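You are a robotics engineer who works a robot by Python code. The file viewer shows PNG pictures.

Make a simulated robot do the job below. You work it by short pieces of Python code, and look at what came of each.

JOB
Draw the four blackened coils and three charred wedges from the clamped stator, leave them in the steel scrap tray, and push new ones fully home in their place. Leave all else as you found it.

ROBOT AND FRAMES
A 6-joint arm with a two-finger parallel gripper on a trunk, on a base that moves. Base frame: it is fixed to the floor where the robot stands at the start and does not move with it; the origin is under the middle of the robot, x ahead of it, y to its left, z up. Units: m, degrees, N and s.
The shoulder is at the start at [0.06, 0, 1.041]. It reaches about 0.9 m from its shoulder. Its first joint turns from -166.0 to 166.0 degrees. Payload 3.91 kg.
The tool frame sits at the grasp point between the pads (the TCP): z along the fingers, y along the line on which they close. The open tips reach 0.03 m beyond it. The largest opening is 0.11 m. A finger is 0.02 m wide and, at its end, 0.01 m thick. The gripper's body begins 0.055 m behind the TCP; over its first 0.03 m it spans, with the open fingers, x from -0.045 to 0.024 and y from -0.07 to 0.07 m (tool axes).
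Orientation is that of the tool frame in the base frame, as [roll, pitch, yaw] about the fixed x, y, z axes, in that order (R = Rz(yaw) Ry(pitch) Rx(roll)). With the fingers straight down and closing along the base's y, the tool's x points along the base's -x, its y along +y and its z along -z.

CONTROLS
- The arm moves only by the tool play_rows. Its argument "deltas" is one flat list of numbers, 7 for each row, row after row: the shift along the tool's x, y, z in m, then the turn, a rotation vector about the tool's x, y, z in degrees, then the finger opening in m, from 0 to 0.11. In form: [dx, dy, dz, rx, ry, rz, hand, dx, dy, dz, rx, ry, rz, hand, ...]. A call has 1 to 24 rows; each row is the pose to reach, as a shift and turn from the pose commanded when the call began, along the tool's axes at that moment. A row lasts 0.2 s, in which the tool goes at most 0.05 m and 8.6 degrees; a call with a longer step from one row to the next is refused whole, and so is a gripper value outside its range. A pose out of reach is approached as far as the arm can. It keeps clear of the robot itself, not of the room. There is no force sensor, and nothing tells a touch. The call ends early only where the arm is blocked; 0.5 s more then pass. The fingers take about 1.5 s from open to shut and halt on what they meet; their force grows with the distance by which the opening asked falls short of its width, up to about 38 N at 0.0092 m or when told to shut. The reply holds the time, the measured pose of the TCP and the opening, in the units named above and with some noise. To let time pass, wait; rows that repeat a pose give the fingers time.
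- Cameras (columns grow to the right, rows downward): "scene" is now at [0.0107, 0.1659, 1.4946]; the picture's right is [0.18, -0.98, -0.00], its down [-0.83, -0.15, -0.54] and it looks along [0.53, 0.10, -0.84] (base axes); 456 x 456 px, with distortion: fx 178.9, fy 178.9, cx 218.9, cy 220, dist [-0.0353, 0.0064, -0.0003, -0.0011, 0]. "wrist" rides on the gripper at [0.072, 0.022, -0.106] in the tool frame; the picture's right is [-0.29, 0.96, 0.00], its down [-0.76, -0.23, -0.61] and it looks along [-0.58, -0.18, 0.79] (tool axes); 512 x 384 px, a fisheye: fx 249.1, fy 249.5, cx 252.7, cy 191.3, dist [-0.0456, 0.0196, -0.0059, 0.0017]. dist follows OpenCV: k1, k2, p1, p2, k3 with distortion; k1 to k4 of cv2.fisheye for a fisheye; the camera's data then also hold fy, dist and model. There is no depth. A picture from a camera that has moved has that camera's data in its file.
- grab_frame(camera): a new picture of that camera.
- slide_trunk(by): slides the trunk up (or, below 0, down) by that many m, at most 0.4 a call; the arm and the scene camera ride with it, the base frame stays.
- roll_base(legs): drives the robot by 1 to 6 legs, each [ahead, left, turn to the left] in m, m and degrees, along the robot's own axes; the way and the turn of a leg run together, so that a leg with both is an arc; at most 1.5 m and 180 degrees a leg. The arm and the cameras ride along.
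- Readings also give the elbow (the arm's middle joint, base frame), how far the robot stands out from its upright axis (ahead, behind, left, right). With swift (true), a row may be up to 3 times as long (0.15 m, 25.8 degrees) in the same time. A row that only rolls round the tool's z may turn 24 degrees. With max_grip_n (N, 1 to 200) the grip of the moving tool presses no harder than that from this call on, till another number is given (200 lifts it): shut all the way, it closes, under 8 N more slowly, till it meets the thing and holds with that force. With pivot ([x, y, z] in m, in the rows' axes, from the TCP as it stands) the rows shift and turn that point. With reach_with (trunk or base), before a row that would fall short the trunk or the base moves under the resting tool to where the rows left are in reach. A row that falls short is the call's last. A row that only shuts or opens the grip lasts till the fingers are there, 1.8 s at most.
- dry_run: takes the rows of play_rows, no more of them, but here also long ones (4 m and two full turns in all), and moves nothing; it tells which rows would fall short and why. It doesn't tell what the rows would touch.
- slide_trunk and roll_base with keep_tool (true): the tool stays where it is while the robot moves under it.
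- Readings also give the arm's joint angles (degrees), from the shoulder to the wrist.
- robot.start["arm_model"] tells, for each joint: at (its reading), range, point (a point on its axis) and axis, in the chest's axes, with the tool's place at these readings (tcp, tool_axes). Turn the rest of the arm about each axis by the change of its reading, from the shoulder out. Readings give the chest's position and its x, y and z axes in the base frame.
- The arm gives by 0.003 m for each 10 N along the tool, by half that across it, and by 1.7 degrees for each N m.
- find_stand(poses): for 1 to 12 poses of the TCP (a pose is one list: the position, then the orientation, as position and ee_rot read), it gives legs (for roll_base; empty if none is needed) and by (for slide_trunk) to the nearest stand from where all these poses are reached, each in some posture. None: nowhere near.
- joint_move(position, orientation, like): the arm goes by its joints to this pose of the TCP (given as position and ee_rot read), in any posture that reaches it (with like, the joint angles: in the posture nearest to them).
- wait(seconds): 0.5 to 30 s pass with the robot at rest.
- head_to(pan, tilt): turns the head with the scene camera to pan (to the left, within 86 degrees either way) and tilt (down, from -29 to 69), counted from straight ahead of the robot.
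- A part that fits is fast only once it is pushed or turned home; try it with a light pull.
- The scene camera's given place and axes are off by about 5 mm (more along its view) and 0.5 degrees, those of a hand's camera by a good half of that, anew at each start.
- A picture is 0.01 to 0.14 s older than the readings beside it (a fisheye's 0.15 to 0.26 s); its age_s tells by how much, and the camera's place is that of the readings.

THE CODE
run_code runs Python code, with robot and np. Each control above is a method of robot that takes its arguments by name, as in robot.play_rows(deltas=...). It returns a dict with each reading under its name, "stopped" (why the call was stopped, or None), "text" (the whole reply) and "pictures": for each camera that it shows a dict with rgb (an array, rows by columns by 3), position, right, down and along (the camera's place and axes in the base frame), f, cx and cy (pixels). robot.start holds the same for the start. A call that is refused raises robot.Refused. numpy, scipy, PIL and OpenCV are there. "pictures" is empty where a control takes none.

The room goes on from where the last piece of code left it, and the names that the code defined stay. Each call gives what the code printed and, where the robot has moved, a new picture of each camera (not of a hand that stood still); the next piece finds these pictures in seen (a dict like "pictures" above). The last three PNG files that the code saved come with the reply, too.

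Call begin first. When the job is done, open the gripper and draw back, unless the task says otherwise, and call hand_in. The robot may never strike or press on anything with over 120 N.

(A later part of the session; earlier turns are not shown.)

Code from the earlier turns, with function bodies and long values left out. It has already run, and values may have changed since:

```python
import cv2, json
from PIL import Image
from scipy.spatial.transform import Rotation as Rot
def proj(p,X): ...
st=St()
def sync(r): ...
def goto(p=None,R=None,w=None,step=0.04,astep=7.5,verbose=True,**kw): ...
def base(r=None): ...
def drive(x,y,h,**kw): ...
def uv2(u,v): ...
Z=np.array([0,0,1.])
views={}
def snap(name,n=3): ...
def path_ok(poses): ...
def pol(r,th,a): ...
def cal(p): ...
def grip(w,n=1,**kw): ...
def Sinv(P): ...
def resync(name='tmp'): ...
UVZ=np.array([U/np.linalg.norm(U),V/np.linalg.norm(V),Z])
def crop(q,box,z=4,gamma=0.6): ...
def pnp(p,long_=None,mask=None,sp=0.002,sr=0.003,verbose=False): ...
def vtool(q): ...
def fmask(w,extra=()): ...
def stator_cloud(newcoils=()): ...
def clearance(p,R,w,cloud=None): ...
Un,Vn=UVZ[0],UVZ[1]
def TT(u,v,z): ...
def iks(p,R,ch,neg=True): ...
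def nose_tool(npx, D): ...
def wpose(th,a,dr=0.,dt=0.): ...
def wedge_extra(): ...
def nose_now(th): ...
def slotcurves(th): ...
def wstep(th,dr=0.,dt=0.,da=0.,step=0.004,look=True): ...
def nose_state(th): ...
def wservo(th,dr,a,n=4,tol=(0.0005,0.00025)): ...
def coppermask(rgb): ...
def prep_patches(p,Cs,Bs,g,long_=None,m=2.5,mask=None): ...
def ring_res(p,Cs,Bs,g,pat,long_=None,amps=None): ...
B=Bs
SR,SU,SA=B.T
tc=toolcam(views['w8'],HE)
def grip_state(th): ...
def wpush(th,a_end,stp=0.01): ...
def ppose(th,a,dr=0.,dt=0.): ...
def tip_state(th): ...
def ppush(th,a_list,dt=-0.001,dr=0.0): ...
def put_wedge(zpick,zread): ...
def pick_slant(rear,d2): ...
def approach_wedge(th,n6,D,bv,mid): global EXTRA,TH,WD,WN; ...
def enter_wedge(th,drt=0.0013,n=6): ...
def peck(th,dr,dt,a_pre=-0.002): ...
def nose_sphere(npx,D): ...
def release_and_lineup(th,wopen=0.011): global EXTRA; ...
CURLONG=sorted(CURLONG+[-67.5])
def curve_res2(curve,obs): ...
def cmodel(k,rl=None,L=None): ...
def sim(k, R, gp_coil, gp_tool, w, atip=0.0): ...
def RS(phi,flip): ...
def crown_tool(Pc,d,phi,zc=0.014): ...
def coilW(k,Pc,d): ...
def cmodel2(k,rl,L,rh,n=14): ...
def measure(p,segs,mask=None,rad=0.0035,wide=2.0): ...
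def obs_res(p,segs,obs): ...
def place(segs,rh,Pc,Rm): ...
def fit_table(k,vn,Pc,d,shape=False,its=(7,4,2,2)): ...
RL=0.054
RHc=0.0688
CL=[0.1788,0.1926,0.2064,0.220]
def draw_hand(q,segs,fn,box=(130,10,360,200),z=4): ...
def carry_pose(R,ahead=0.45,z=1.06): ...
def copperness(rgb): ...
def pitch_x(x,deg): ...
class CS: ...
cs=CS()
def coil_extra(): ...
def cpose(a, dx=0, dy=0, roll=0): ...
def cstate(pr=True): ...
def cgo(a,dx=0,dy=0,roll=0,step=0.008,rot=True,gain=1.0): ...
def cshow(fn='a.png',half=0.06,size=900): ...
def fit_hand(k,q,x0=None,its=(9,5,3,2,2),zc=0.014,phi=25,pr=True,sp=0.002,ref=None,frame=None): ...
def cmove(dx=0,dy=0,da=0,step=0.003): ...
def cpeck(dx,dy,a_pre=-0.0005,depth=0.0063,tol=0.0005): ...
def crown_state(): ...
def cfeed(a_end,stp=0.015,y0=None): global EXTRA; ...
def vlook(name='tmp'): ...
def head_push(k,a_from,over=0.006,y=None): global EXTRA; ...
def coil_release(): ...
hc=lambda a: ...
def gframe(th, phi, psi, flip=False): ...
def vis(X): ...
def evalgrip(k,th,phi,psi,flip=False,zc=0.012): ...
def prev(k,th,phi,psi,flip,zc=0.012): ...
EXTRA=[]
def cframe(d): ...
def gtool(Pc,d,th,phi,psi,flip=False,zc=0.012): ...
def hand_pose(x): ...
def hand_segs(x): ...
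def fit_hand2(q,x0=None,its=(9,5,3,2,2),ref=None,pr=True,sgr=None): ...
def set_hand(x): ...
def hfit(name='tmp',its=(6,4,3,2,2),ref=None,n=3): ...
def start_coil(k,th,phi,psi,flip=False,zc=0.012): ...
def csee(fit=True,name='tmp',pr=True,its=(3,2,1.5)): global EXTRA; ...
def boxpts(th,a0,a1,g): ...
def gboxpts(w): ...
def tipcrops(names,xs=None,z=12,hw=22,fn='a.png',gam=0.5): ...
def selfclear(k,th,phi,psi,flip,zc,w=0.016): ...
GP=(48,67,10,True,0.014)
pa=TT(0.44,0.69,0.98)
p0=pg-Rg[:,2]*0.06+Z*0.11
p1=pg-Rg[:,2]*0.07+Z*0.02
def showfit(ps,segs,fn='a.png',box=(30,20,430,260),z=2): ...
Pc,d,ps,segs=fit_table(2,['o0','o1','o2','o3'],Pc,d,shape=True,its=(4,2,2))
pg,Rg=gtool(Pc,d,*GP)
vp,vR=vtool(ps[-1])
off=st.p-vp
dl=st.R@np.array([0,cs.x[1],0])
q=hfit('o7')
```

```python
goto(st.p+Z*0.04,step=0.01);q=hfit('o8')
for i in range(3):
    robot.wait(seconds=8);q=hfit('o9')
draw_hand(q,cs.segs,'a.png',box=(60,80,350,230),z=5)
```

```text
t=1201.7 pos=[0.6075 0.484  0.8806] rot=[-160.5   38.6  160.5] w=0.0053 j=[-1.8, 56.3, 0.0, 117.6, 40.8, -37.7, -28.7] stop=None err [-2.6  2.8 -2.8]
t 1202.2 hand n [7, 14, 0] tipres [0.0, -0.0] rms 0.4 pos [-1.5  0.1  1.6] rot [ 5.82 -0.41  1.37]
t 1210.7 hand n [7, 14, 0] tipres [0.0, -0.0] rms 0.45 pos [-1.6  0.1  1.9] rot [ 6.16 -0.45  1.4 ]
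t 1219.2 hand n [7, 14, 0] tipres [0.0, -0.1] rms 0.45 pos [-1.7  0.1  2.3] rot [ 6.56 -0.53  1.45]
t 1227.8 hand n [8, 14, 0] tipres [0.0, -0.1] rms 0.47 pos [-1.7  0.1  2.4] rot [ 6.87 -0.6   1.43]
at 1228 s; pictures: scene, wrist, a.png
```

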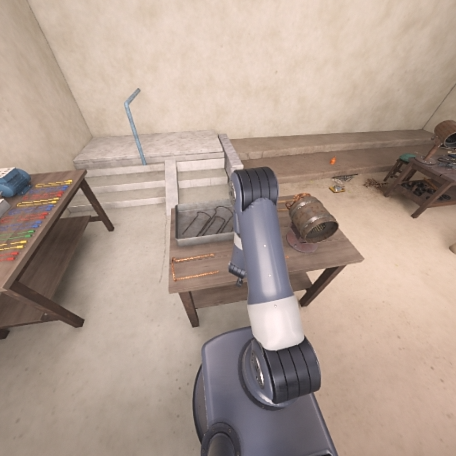

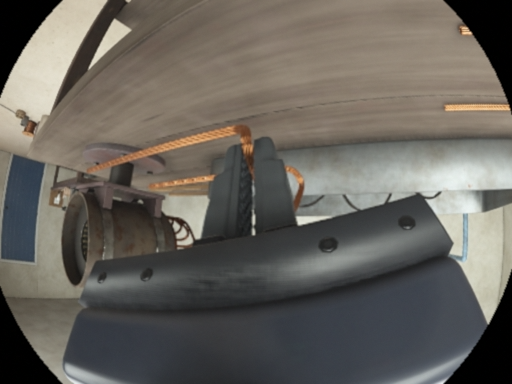

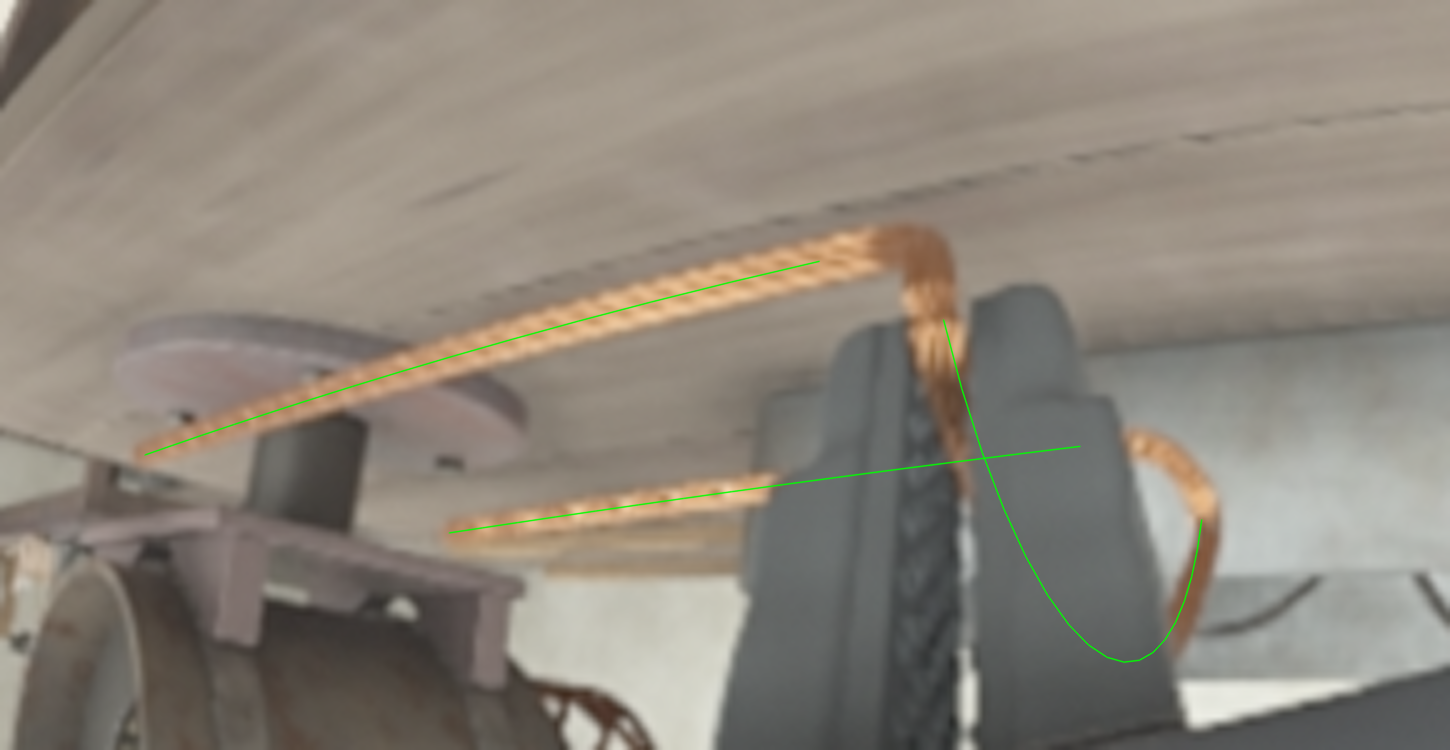

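```python
ref=np.array([-0.0005,0,0,0,0,0.]);SG=np.array([0.0005,0.0002,0.0005,0.3,0.05,0.05])
for n in('o4','o5','o6','o7','o9'):
    x0=fit_hand2(views[n],cs.x if n>'o5' else np.zeros(6),(4,3,2,2),None,pr=False)
    x1=fit_hand2(views[n],x0,(3,2,2),ref,sgr=SG)
    Rm=hand_pose(x1)[1];print('   tip diff',[np.round(Rm.T@(hand_segs(x1)[i][0]-hand_segs(x0)[i][0])*1e3,1) for i in(0,1)])
set_hand(x1);draw_hand(views['o9'],cs.segs,'a.png',box=(60,80,350,230),z=5)
```

```text
t 1227.8 hand n [6, 14, 3] tipres [0.3, -0.2] rms 0.38 pos [-1.4 -0.  -0.1] rot [-0.19 -0.02 -0.37]
   tip diff [array([0.3, 0.2, 0.8]), array([0.3, 0.2, 0.1])]
t 1227.8 hand n [6, 14, 1] tipres [0.1, -0.1] rms 0.15 pos [-0.7 -0.  -0. ] rot [ 0.25  0.75 -0.28]
   tip diff [array([-0.4, -0.1, -0.2]), array([-0.4, -0.2, -0.3])]
t 1227.8 hand n [7, 14, 0] tipres [0.3, -0.2] rms 0.27 pos [-0.8 -0.  -0. ] rot [ 5.09 -0.39  1.09]
   tip diff [array([0.6, 0.2, 1. ]), array([0.6, 0.3, 0.6])]
t 1227.8 hand n [7, 14, 0] tipres [0.3, -0.2] rms 0.27 pos [-0.8 -0.  -0. ] rot [ 5.38 -0.37  1.22]
   tip diff [array([0.4, 0.2, 1. ]), array([0.4, 0.2, 0.6])]
t 1227.8 hand n [8, 14, 0] tipres [0.2, -0.2] rms 0.31 pos [-0.7 -0.   0. ] rot [ 6.36 -0.46  1.52]
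   tip diff [array([0.3, 0.1, 1.2]), array([0.3, 0.2, 0.5])]
at 1228 s; pictures: a.png
```

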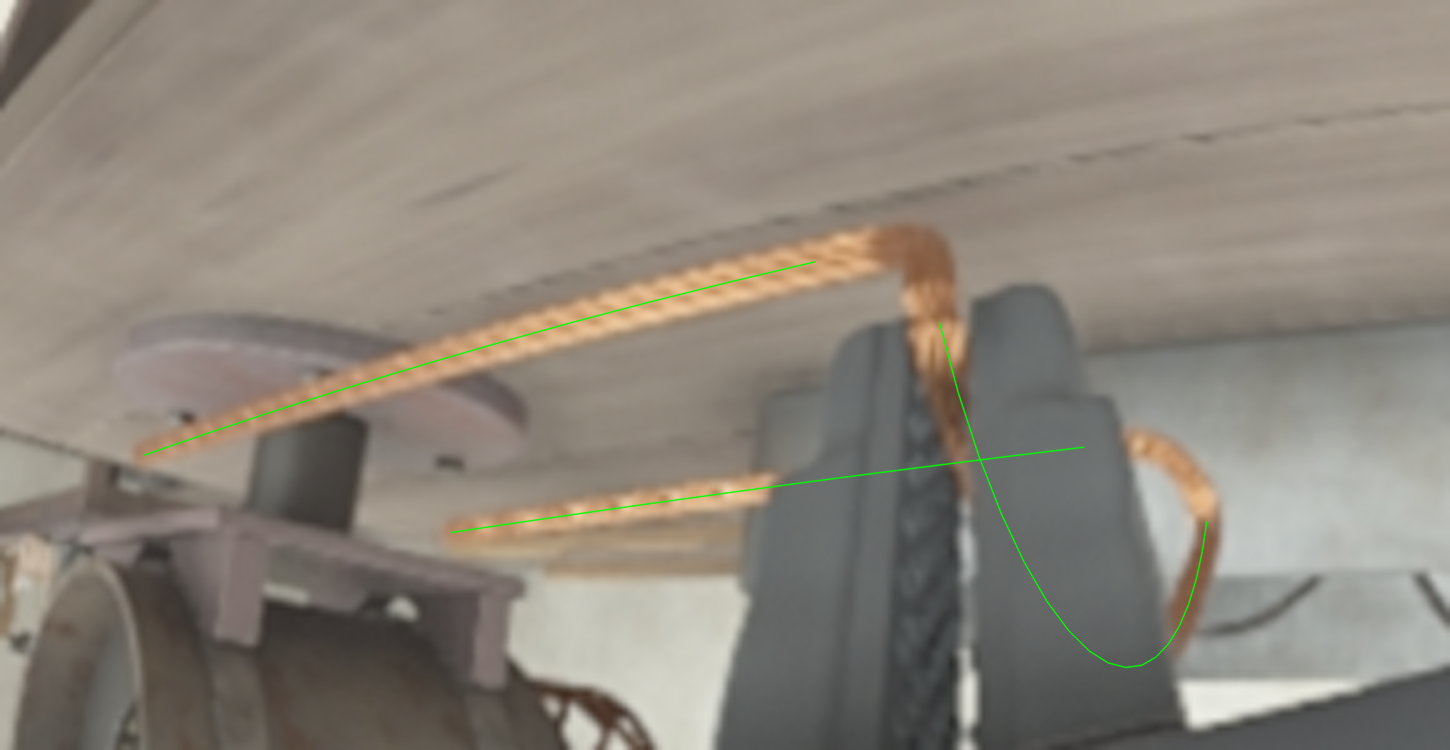

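```python
cs.ref=cs.x.copy()
Rins=cpose(0.05)[1];Rcar=Rot.from_euler('z',180,degrees=True).as_matrix()@Rins
pa=st.p+Z*0.1;pb=TT(0.45,0.66,1.08);pc=TT(0.45,0.66,1.17)
assert path_ok([(pa,st.R),(pb,Rcar),(pc,Rcar)])
```

```text
[ -1.4  36.3   0.  120.8  61.1 -27.  -52.8]
[  25.4   26.9    0.   106.  -128.   -59.    40.8]
[  25.4   17.1    0.   100.  -133.9  -69.5   54.1]
min |j5| 15.5
at 1228 s; pictures: none, as the robot has not moved
```

```python
pa=TT(0.45,0.64,0.96);pb=TT(0.44,0.66,0.96);pc=TT(0.45,0.66,1.17)
assert path_ok([(pa,st.R),(pb,Rcar),(pc,Rcar)])
goto(pa,step=0.02,verbose=False);goto(pb,Rcar,astep=4);goto(pc,step=0.025)
q=snap('o10');set_hand(fit_hand2(q,cs.x,(6,4,3,2),ref,sgr=SG))
M=(cmodel(2)-[0,RHc,0])@cs.Rm.T+cs.Pc;W=(M@st.R.T+st.p)@UVZ.T;print(W.min(0),W.max(0))
print([np.round((P@st.R.T+st.p)[:,2].min(),3) for P in gboxpts(0.006)])
draw_hand(q,cs.segs,'a.png',box=(60,80,350,230),z=4)
```

```text
[ -5.5  40.2   0.  123.5  56.3 -31.6 -42.9]
[  26.1   44.3    0.   109.4 -115.3  -48.3   18.6]
[  25.4   17.1    0.   100.  -133.9  -69.5   54.1]
min |j5| 28.7
t=1234.5 pos=[0.5923 0.5276 0.9581] rot=[-164.5   39.7 -108.2] w=0.0052 j=[25.8, 44.2, 0.0, 110.0, -114.5, -47.7, 18.2] stop=None err [-0.9  1.  -1.9]
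t=1236.7 pos=[0.6036 0.5286 1.1675] rot=[-164.7   40.2 -108. ] w=0.0052 j=[24.9, 17.0, 0.0, 100.3, -133.7, -69.2, 54.5] stop=None err [ 0.7  4.6 -2.5]
t 1237.2 hand n [8, 14, 0] tipres [0.4, -0.4] rms 0.45 pos [-1. -0. -0.] rot [ 9.64 -1.15  2.46]
[0.4537 0.6568 1.1342] [0.6673 0.781  1.1823]
[np.float64(1.181), np.float64(1.19), np.float64(1.162), np.float64(1.146), np.float64(1.158), np.float64(1.142), np.float64(1.153)]
at 1237 s; pictures: scene, wrist, a.png
```

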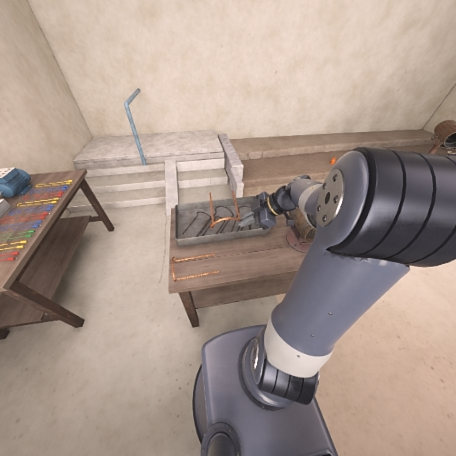

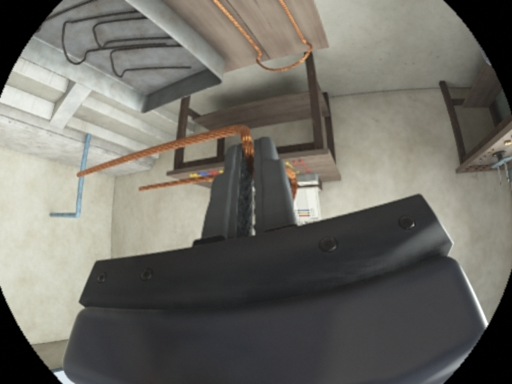

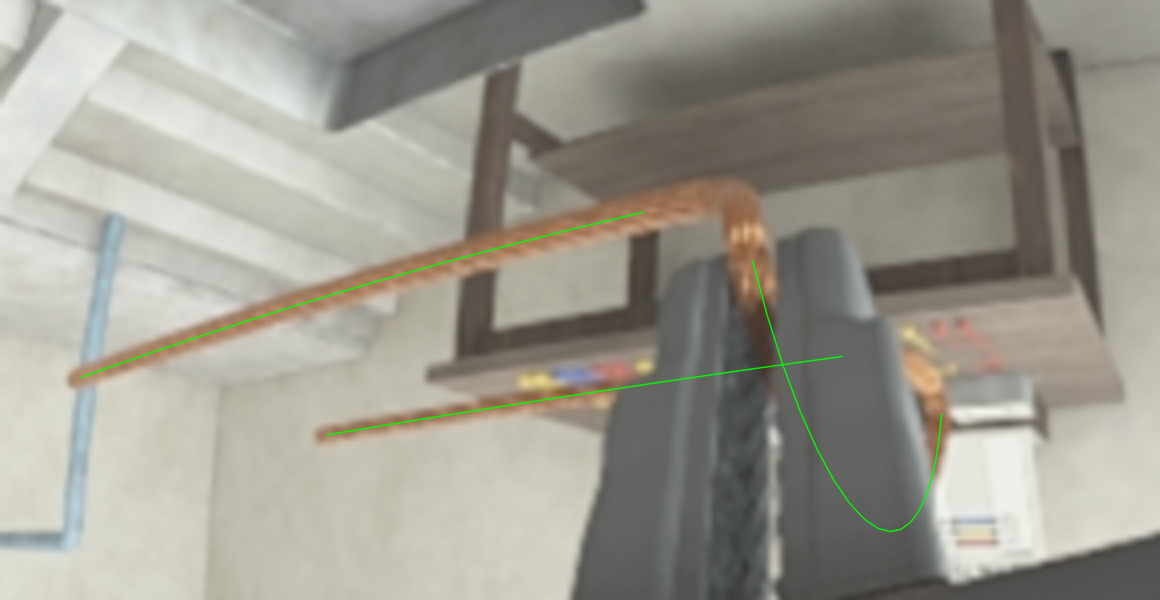

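```python
drive(*uv2(0.0,0.0),-15)
drive(*uv2(0.0,-0.6),-15)
drive(*uv2(0.8,-0.6),-15)
b=base();r=robot.roll_base(legs=[[0,0,-90.],[0,0,float(-(88+(b[2]+15)))]]);sync(r);print(base())
drive(*uv2(1.5,-0.6),165)
q=snap('o11');set_hand(fit_hand2(q,cs.x,(9,6,4,3,2),ref,sgr=SG))
draw_hand(q,cs.segs,'a.png',box=(30,80,350,230),z=4)
drive(*uv2(1.46,0.42),165);resync()
print(UVZ@np.r_[base()[:2],0],UVZ@st.p)
```

```text
t=1241.2 pos=[ 0.4352 -0.1509  1.166 ] rot=[-164.4   40.  -107.4] w=0.0052 j=[24.9, 16.9, 0.0, 100.5, -133.6, -68.9, 54.2] stop=None [  0.0049  -0.0106 -14.3   ]
t=1244.7 pos=[ 0.2836 -0.717   1.1649] rot=[-164.3   40.  -107.6] w=0.0052 j=[24.9, 16.9, 0.0, 100.5, -133.6, -68.9, 54.2] stop=None [ -0.1452  -0.5792 -14.4   ]
t=1249.1 pos=[ 1.0516 -0.9078  1.1648] rot=[-164.3   40.  -107.1] w=0.0052 j=[24.9, 16.9, 0.0, 100.5, -133.6, -68.9, 54.2] stop=None [  0.6219  -0.7712 -13.8   ]
[  0.6209  -0.7722 165.9   ]
t=1261.1 pos=[ 0.8761 -0.8173  1.1642] rot=[-164.3   40.    71.5] w=0.0052 j=[24.9, 16.9, 0.0, 100.5, -133.6, -68.9, 54.2] stop=None [  1.3033  -0.9638 165.    ]
t 1261.6 hand n [8, 14, 0] tipres [-0.2, 0.2] rms 0.43 pos [-0.8 -0.  -0.2] rot [10.33 -1.16  2.87]
t=1267.0 pos=[1.0842 0.1795 1.1673] rot=[-164.3   40.    72.4] w=0.0052 j=[24.9, 16.9, 0.0, 100.5, -133.6, -68.9, 54.2] stop=None [  1.5113   0.0448 165.5   ]
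[1.4504 0.4272 0.    ] [1.0025 0.4495 1.1677]
at 1268 s; pictures: scene, wrist, a.png
```

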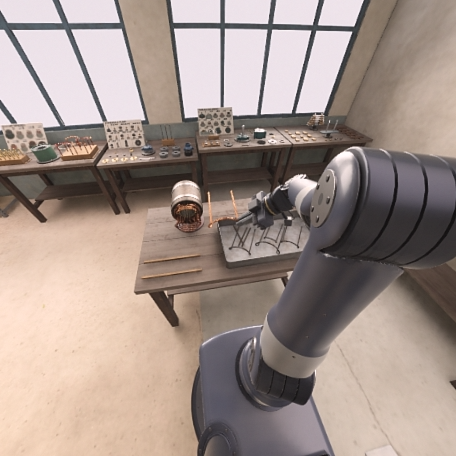

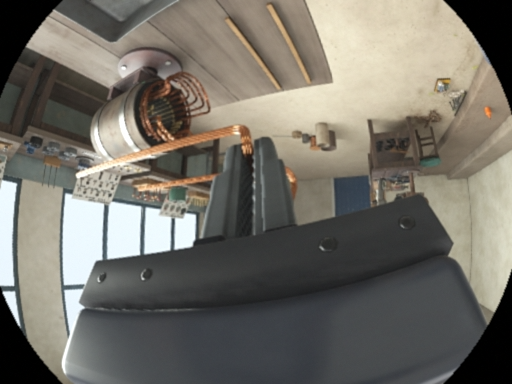

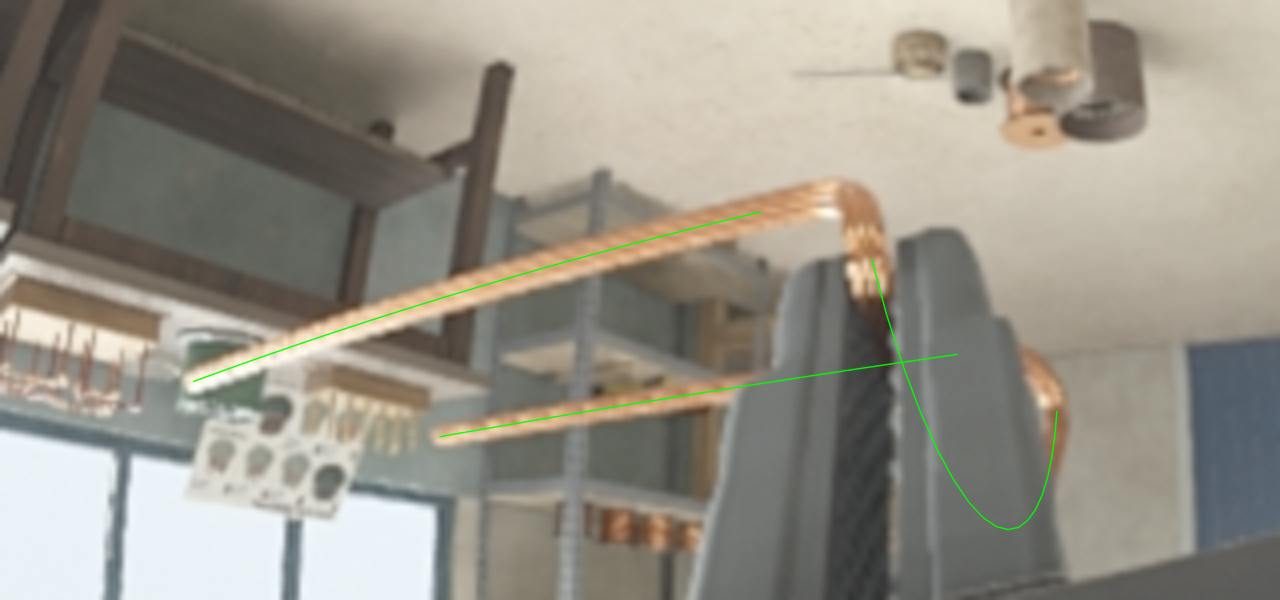

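```python
cs.ref=cs.x.copy()
p,R=cpose(0.09,0,0.001);p0=p+Z*0.08+SA*0.02
assert path_ok([(p0,R),(p,R),cpose(0.0),cpose(-0.115)])
goto(p0,R,step=0.02,astep=3,verbose=False);goto(p,R,step=0.012)
csee(False,'o12');cshow('b.png',0.085,900)
x=fit_hand2(views['o12'],cs.x,(4,3,2,1.5),cs.ref,sgr=np.array([0.0003,0.0002,0.0003,0.3,0.01,0.01]))
def tipcrops(names,xs=None,z=12,hw=20,fn='a.png',gam=0.5):
    rows=[]
    for si in(0,1):
        X=cs.segs[si];c=np.round(proj(tc,X[1])).astype(int);box=(c[0]-hw,c[1]-hw*3//4,c[0]+hw,c[1]+hw*3//4);r1=[]
        for j,n in enumerate(names):
            im=crop(views[n],box,z,gam).astype(np.float32);g=im.mean(2,keepdims=True);im=np.clip(g+(im-g)*2.2,0,255).astype(np.uint8)
            X=(cs.segs if xs is None else hand_segs(xs[j]))[si]
            for P in X[:6]: cv2.drawMarker(im,tuple(int(round(v)) for v in (proj(tc,P)-box[:2]+.5)*z-.5),(0,160,0),cv2.MARKER_CROSS,9,2)
            r1.append(im)
        rows.append(np.hstack(r1))
    Image.fromarray(np.vstack(rows)).save(fn)
x10=fit_hand2(views['o10'],cs.x,(4,3,2),ref,sgr=SG)
tipcrops(['o10','o11','o12'],[x10,cs.x,x])
```

```text
[   0.9   24.4    0.   109.6 -119.7  -47.3   52.3]
[   0.9   38.2    0.   107.9 -108.6  -42.4   36.7]
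[   1.    46.4    0.    89.8 -118.   -46.3   49.7]
[   1.    59.3    0.    62.1 -128.3  -54.5   65.8]
min |j5| 42.4
t=1273.2 pos=[1.0247 0.0393 1.0047] rot=[-167.    41.2   73.9] w=0.0052 j=[1.1, 37.6, 0.0, 108.0, -109.2, -42.6, 37.2] stop=None err [0.2 1.4 3.2]
  tips L [-0.1  1.2 95.2] R [ 0.9  1.3 95.2] | mid [ 0.4  1.3 95.2] | pitch 0.02 yaw -0.02 roll 0.06 | droop 10.33 rc [ 1.4  3.1 -0.2]
t 1273.7 hand n [8, 14, 0] tipres [0.6, -0.5] rms 0.81 pos [-0.7 -0.  -0.1] rot [10.57 -1.48  2.64]
t 1273.7 hand n [8, 14, 0] tipres [0.3, -0.3] rms 0.41 pos [-1. -0. -0.] rot [ 9.67 -1.15  2.49]
at 1274 s; pictures: scene, wrist, b.png, a.png
```

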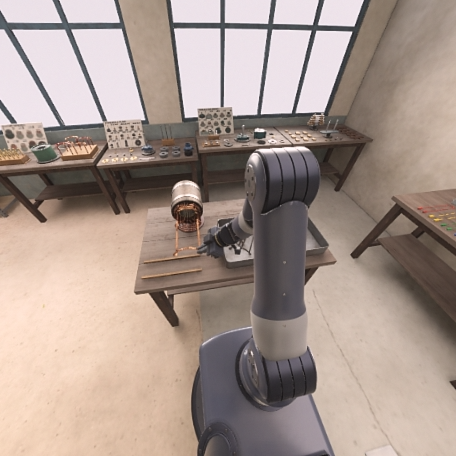

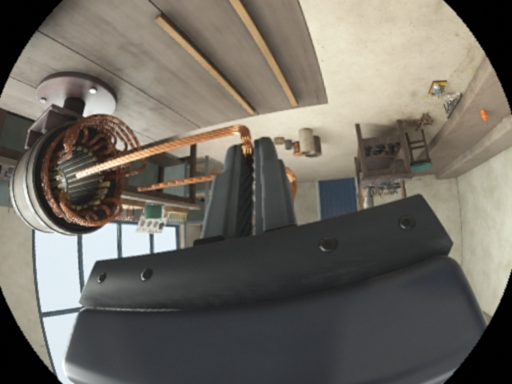

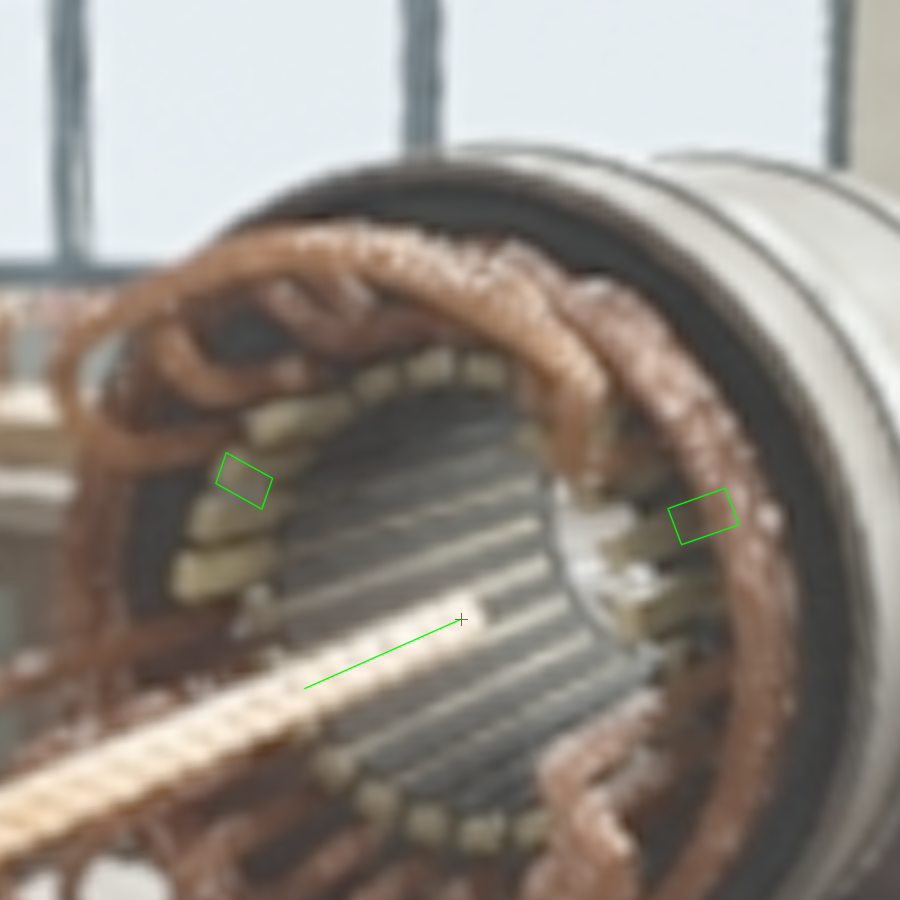

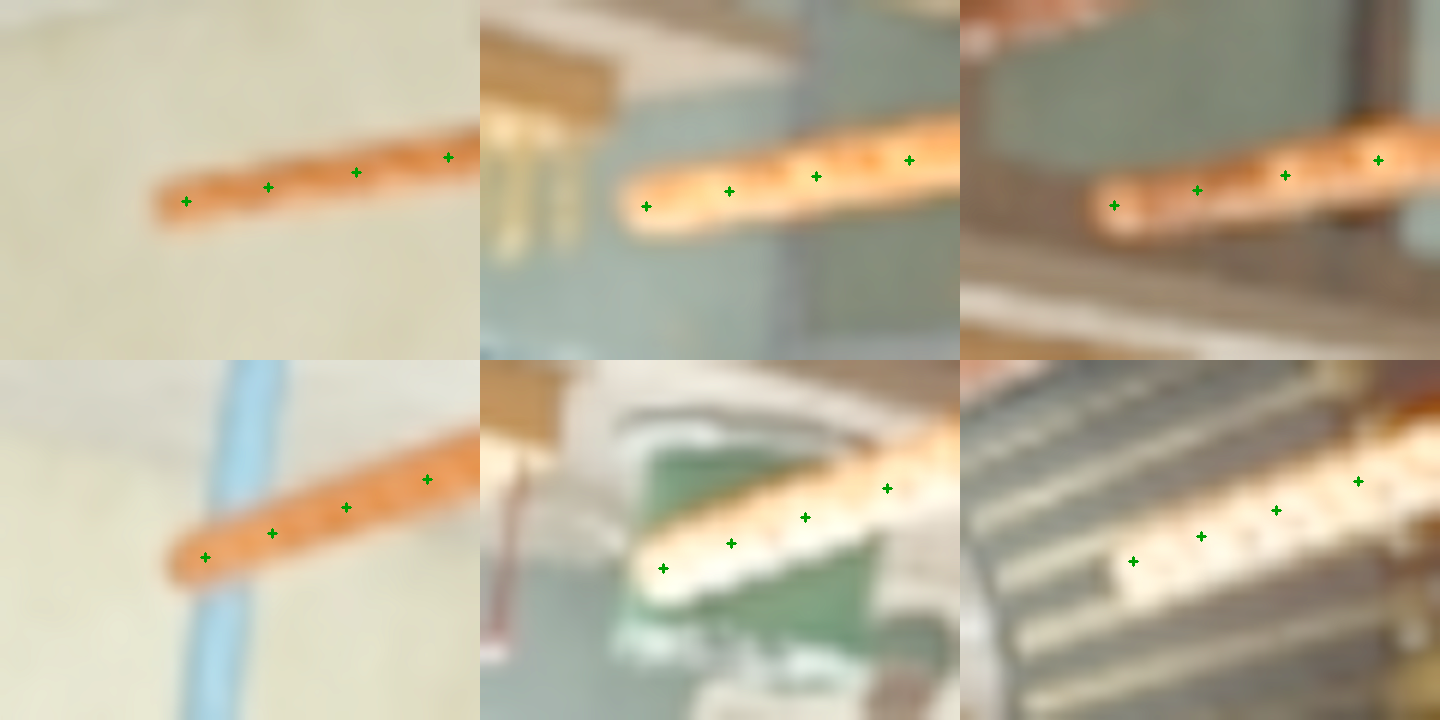

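```python
set_hand((x+cs.x)/2);cs.ref=cs.x.copy();cstate()
SGT=np.array([0.0002,0.0002,0.0002,0.3,0.003,0.003])
cgo(0.055,0,0.0004);csee(False,'o13');fit_hand2(views['o13'],cs.x,(3,2,1.5),cs.ref,sgr=SGT)
cgo(0.035,0,0.0004);csee(False,'o14');fit_hand2(views['o14'],cs.x,(3,2,1.5),cs.ref,sgr=SGT)
tipcrops(['o12','o13','o14']);cshow('b.png',0.085,900)
```

```text
tips L [ 0.6  1.2 94.9] R [ 1.5  1.1 95.2] | mid [ 1.   1.2 95.1] | pitch -0.03 yaw -0.22 roll -0.06 | droop 10.45 rc [ 1.4  3.1 -0.2]
  tips L [-0.9 -0.4 57.4] R [ 0.  -0.5 58. ] | mid [-0.4 -0.5 57.7] | pitch -0.04 yaw -0.31 roll -0.05 | droop 10.45 rc [1.7 2.5 0.8]
t 1275.6 hand n [7, 14, 0] tipres [-0.0] rms 0.87 pos [-0.7  0.  -0.1] rot [10.41 -1.27  2.78]
  tips L [ 0.4 -0.7 37.7] R [ 1.3 -0.6 37.4] | mid [ 0.8 -0.6 37.6] | pitch -0.31 yaw 0.22 roll 0.07 | droop 10.45 rc [ 0.9  2.5 -0.1]
t 1277.2 hand n [8, 14, 0] tipres [1.0, -0.6] rms 0.83 pos [-0.9 -0.  -0.2] rot [10.49 -1.3   2.78]
at 1277 s; pictures: scene, wrist, a.png, b.png
```

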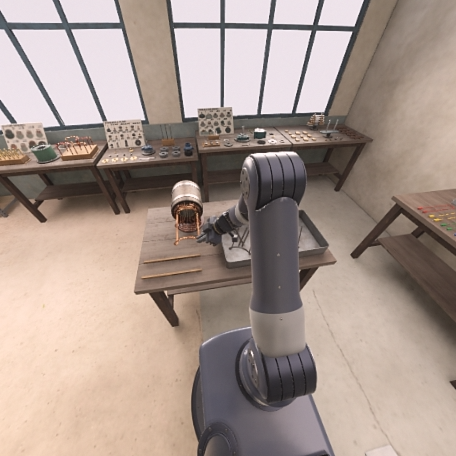

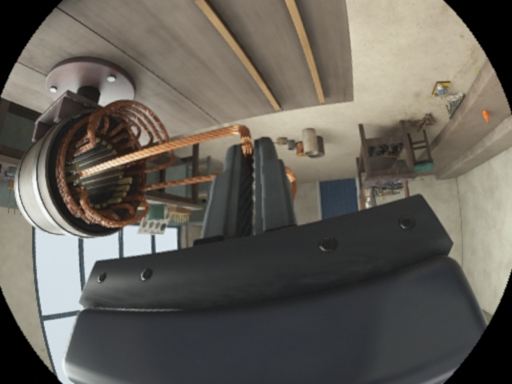

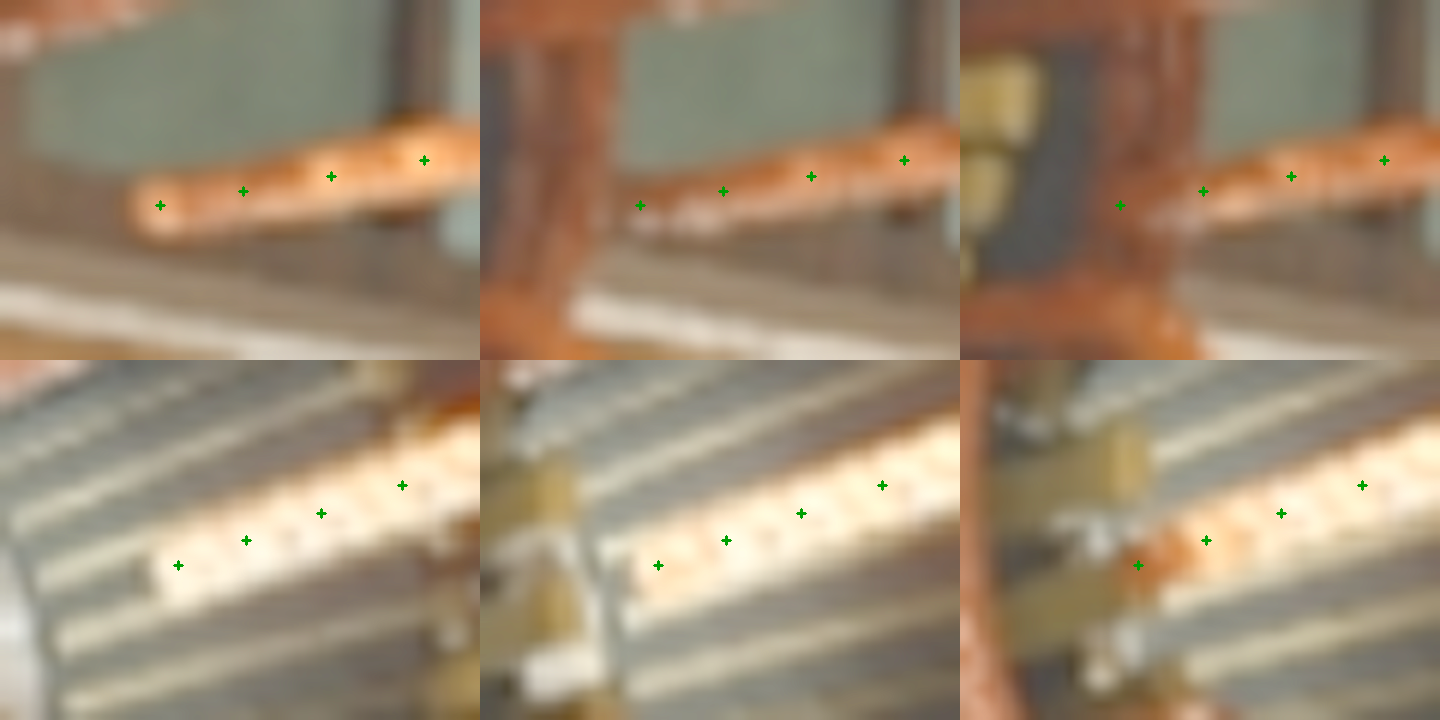

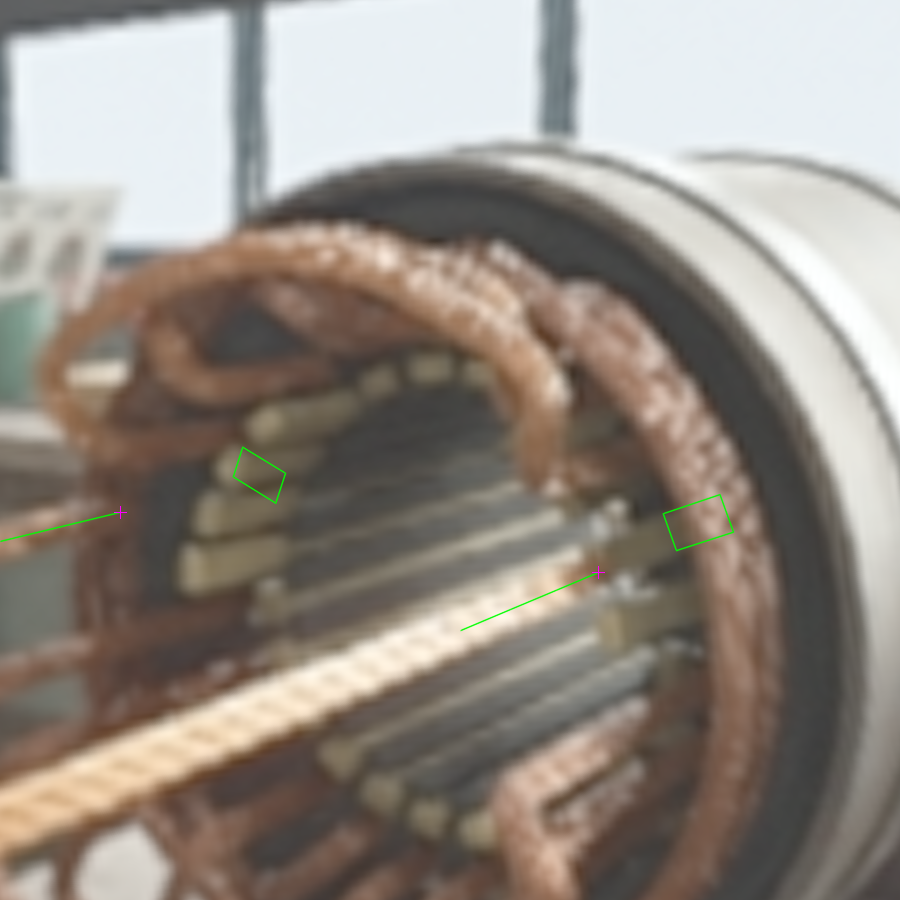

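```python
cgo(0.027,0,0.0004,rot=False);csee(False)
cgo(0.012,0,0.0004,rot=False);csee(False,'o15')
ok=cpeck(0,0.0003,0.003,depth=0.0058);print(ok)
views['o16']=views['tmp'];tipcrops(['o14','o15','o16']);cshow('b.png',0.085,900)
```

```text
tips L [-0.6 -0.2 29.1] R [ 0.3  0.1 28.6] | mid [-0.2 -0.1 28.9] | pitch -0.28 yaw 0.28 roll 0.17 | droop 10.45 rc [1.7 2.9 0.3]
  tips L [-1.7  0.8 15.5] R [-0.8  1.3 14.8] | mid [-1.3  1.  15.2] | pitch -0.37 yaw 0.36 roll 0.26 | droop 10.45 rc [ 1.2  3.8 -0.1]
  tips L [-1.3 -0.2  4.2] R [-0.3  0.3  3.7] | mid [-0.8  0.1  4. ] | pitch -0.30 yaw 0.30 roll 0.30 | droop 10.45 rc [0.7 2.6 1.8]
  tips L [-0.6 -0.1  5.2] R [0.4 0.4 4.8] | mid [-0.1  0.2  5. ] | pitch -0.31 yaw 0.25 roll 0.29 | droop 10.45 rc [0.3 2.3 2.8]
  tips L [ 0.6 -0.1  3.8] R [1.6 0.3 3.4] | mid [1.1 0.1 3.6] | pitch -0.23 yaw 0.21 roll 0.23 | droop 10.45 rc [0.1 2.2 1.9]
  tips L [ 0.  -0.3  3. ] R [0.9 0.1 2.4] | mid [ 0.5 -0.1  2.7] | pitch -0.31 yaw 0.33 roll 0.23 | droop 10.45 rc [ 1.   1.7 -0.4]
  tips L [-1.1 -0.1 -7.8] R [-0.1  0.4 -8.1] | mid [-0.6  0.2 -7.9] | pitch -0.42 yaw 0.18 roll 0.25 | droop 10.45 rc [ 1.1  2.5 -1.5]
  tips L [-0.9 -0.8 -9.4] R [ 0.1 -0.5 -9.8] | mid [-0.4 -0.6 -9.6] | pitch -0.37 yaw 0.22 roll 0.14 | droop 10.45 rc [1.4 2.1 1.2]
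True
at 1288 s; pictures: scene, wrist, a.png, b.png
```

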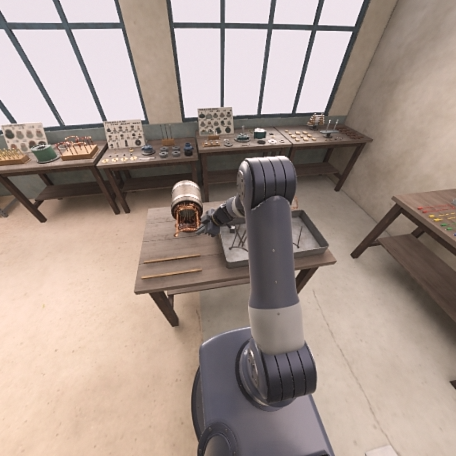

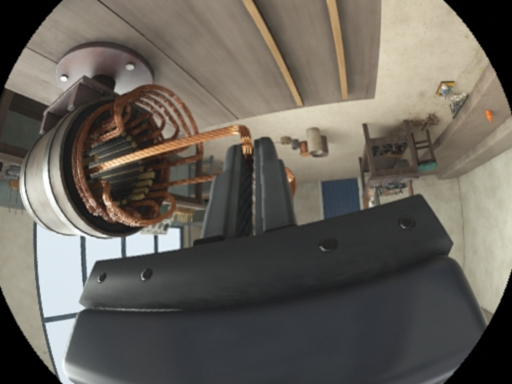

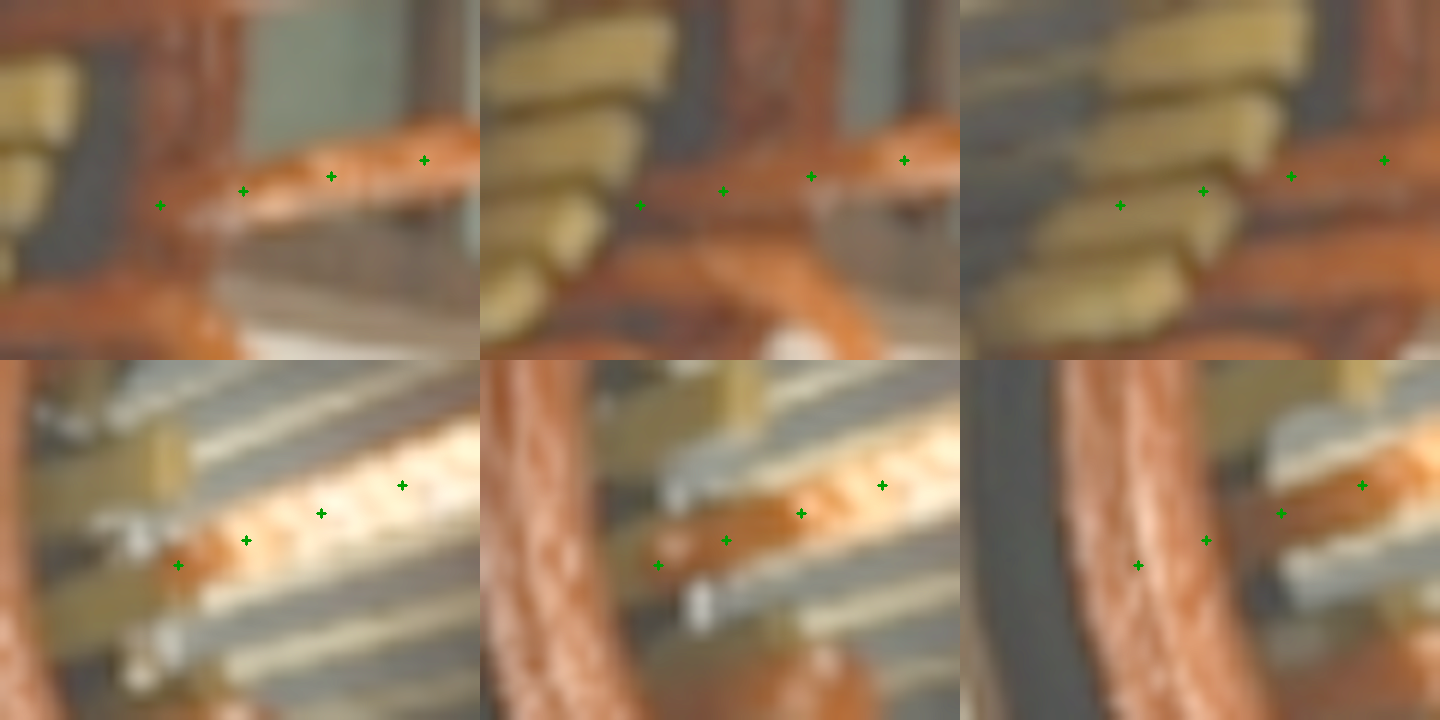

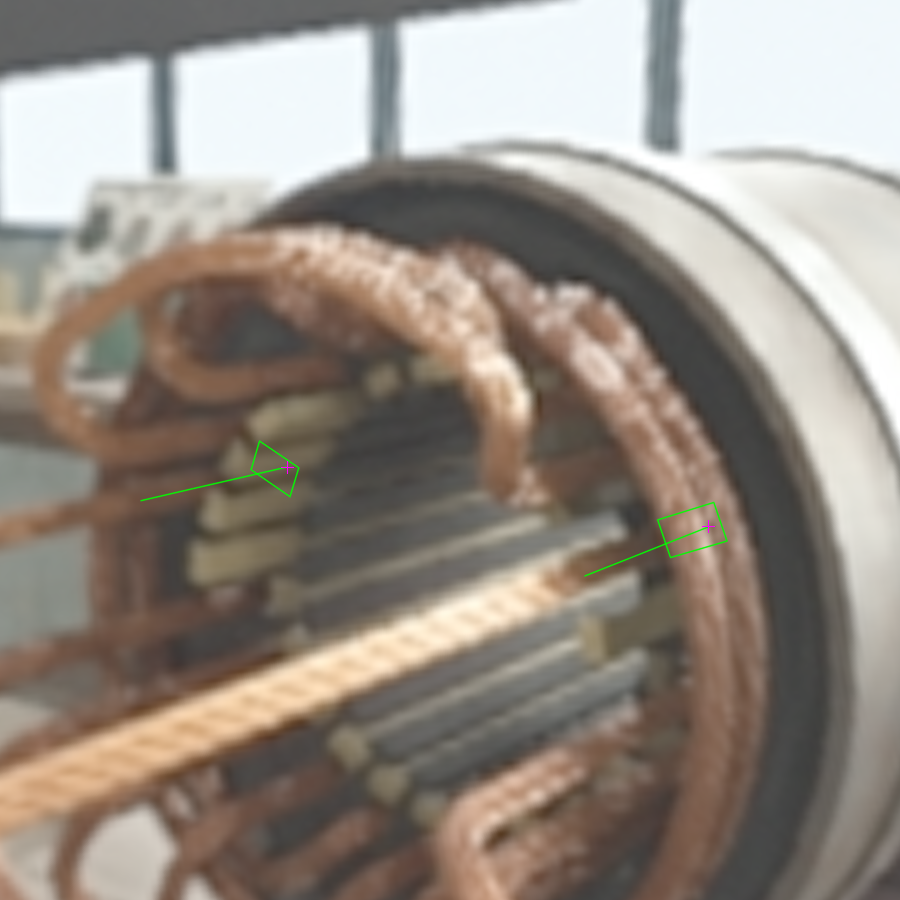

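```python
def gstate(): return Sinv(st.vp+st.vR@(np.array([0,0.0005,cs.zc])+cs.x[:3]))
def gfeed(a_end,stp=0.012,dy=0.0004):
    global EXTRA
    g0=pol(RHc,cs.th,0)+[0,dy,0]
    while True:
        c_=gstate();rem=c_[2]-a_end
        if rem<0.002: return True
        d=min(stp,rem);cmove(np.clip((g0[0]-c_[0])*0.5,-.0008,.0008),np.clip((g0[1]-c_[1])*0.5,-.0008,.0008),-d,0.004)
        q=snap('tmp',3);EXTRA=coil_extra();st.v=pnp(q,CURLONG,fmask(q['w'],EXTRA));st.vp,st.vR=vtool(st.v)
        c2=gstate();rc=B.T@(q['rp']-st.p);print('grip',np.round((c2-g0)*1e3,1),'lag %.1f'%((c2[2]-c_[2]+d)*1e3),'rc',np.round(rc*1e3,1),q['w'],'rot',np.round(Rot.from_matrix(B.T@st.vR@cs.Rm).as_rotvec(degrees=True),2))
        if not st.ok or rc[2]>0.006 or c2[2]-c_[2]+d>0.005: print('RESIST');return False
ok=gfeed(0.172);draw_hand(views['tmp'],cs.segs,'a.png',box=(30,80,350,230),z=4)
```

```text
grip [  0.5   0.  181.7] lag -0.1 rc [0.2 1.5 0.5] 0.0052 rot [-0.07  0.17 -0.19]
grip [ -0.6   0.  172.3] lag 0.3 rc [1.2 1.4 2.5] 0.0052 rot [-0.18  0.   -0.24]
at 1291 s; pictures: scene, wrist, a.png
```

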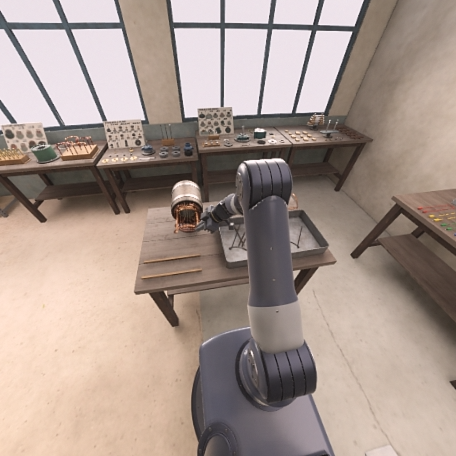

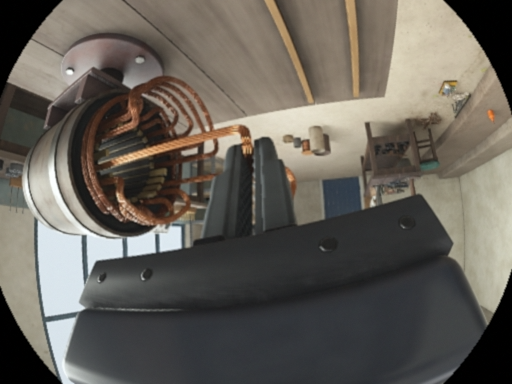

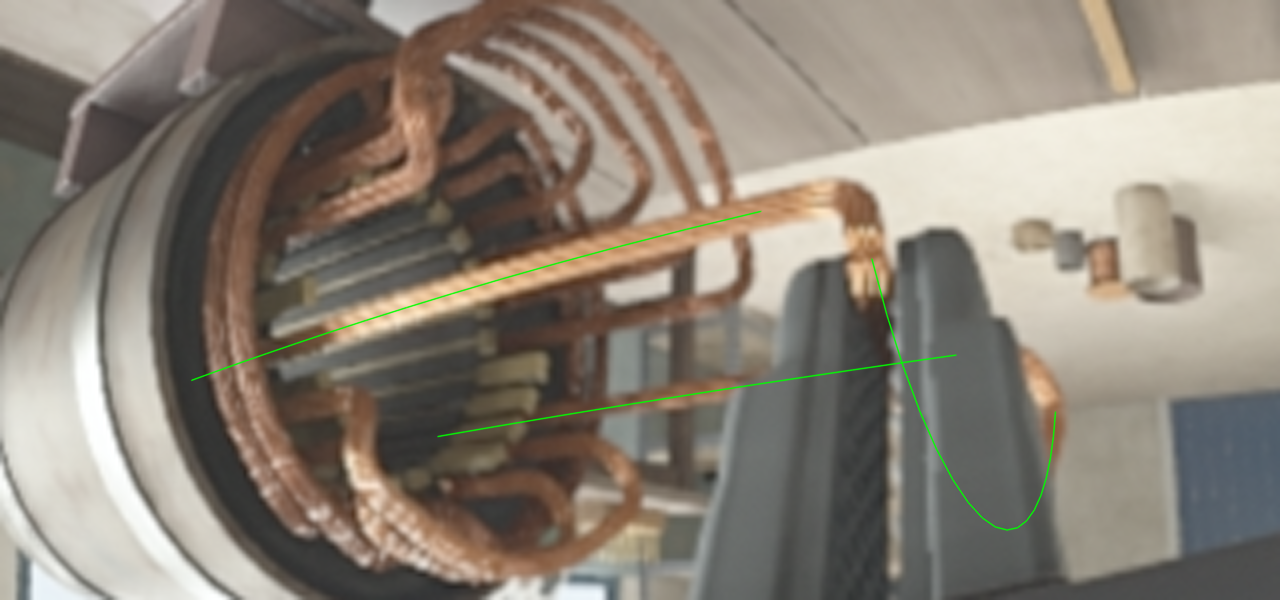

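```python
cl=stator_cloud((0,1))
for a in(0.10,0.095,0.09): print(a,clearance(*cpose(a-CL[2]),0.018,cl))
ok=gfeed(0.096);print(ok,st.last['joint angles']);draw_hand(views['tmp'],cs.segs,'a.png',box=(30,40,350,250),z=4)
```

```text
0.1 [ 76 105 126  21  21  44  53]
0.095 [ 73 103 123  16  16  41  48]
0.09 [ 70 100 121  11  13  39  43]
grip [  0.8   1.  160.8] lag 0.5 rc [1.1 2.8 2. ] 0.0052 rot [-0.17  0.06 -0.09]
grip [  0.3  -0.  148.3] lag -0.5 rc [1.4 1.7 1.6] 0.0052 rot [-0.18  0.08 -0.21]
grip [  0.9   0.6 136.2] lag -0.1 rc [1.6 3.1 1.1] 0.0052 rot [-0.19  0.15 -0.22]
grip [  0.3   0.5 125. ] lag 0.8 rc [1.4 2.7 1.6] 0.0052 rot [-0.06  0.18 -0.21]
grip [ -1.2  -0.1 111.8] lag -1.2 rc [1.9 2.8 0.8] 0.0052 rot [-0.12  0.08 -0.13]
grip [ 0.4 -0.  99.4] lag -0.4 rc [0.3 1.8 0.7] 0.0052 rot [-0.06  0.27  0.18]
grip [ 0.2 -0.6 96.4] lag 0.4 rc [2.  3.9 0.7] 0.0052 rot [ 0.02  0.36 -0.02]
True [1.3, 58.4, 0.0, 62.9, -128.4, -55.0, 65.3]
at 1301 s; pictures: scene, wrist, a.png
```

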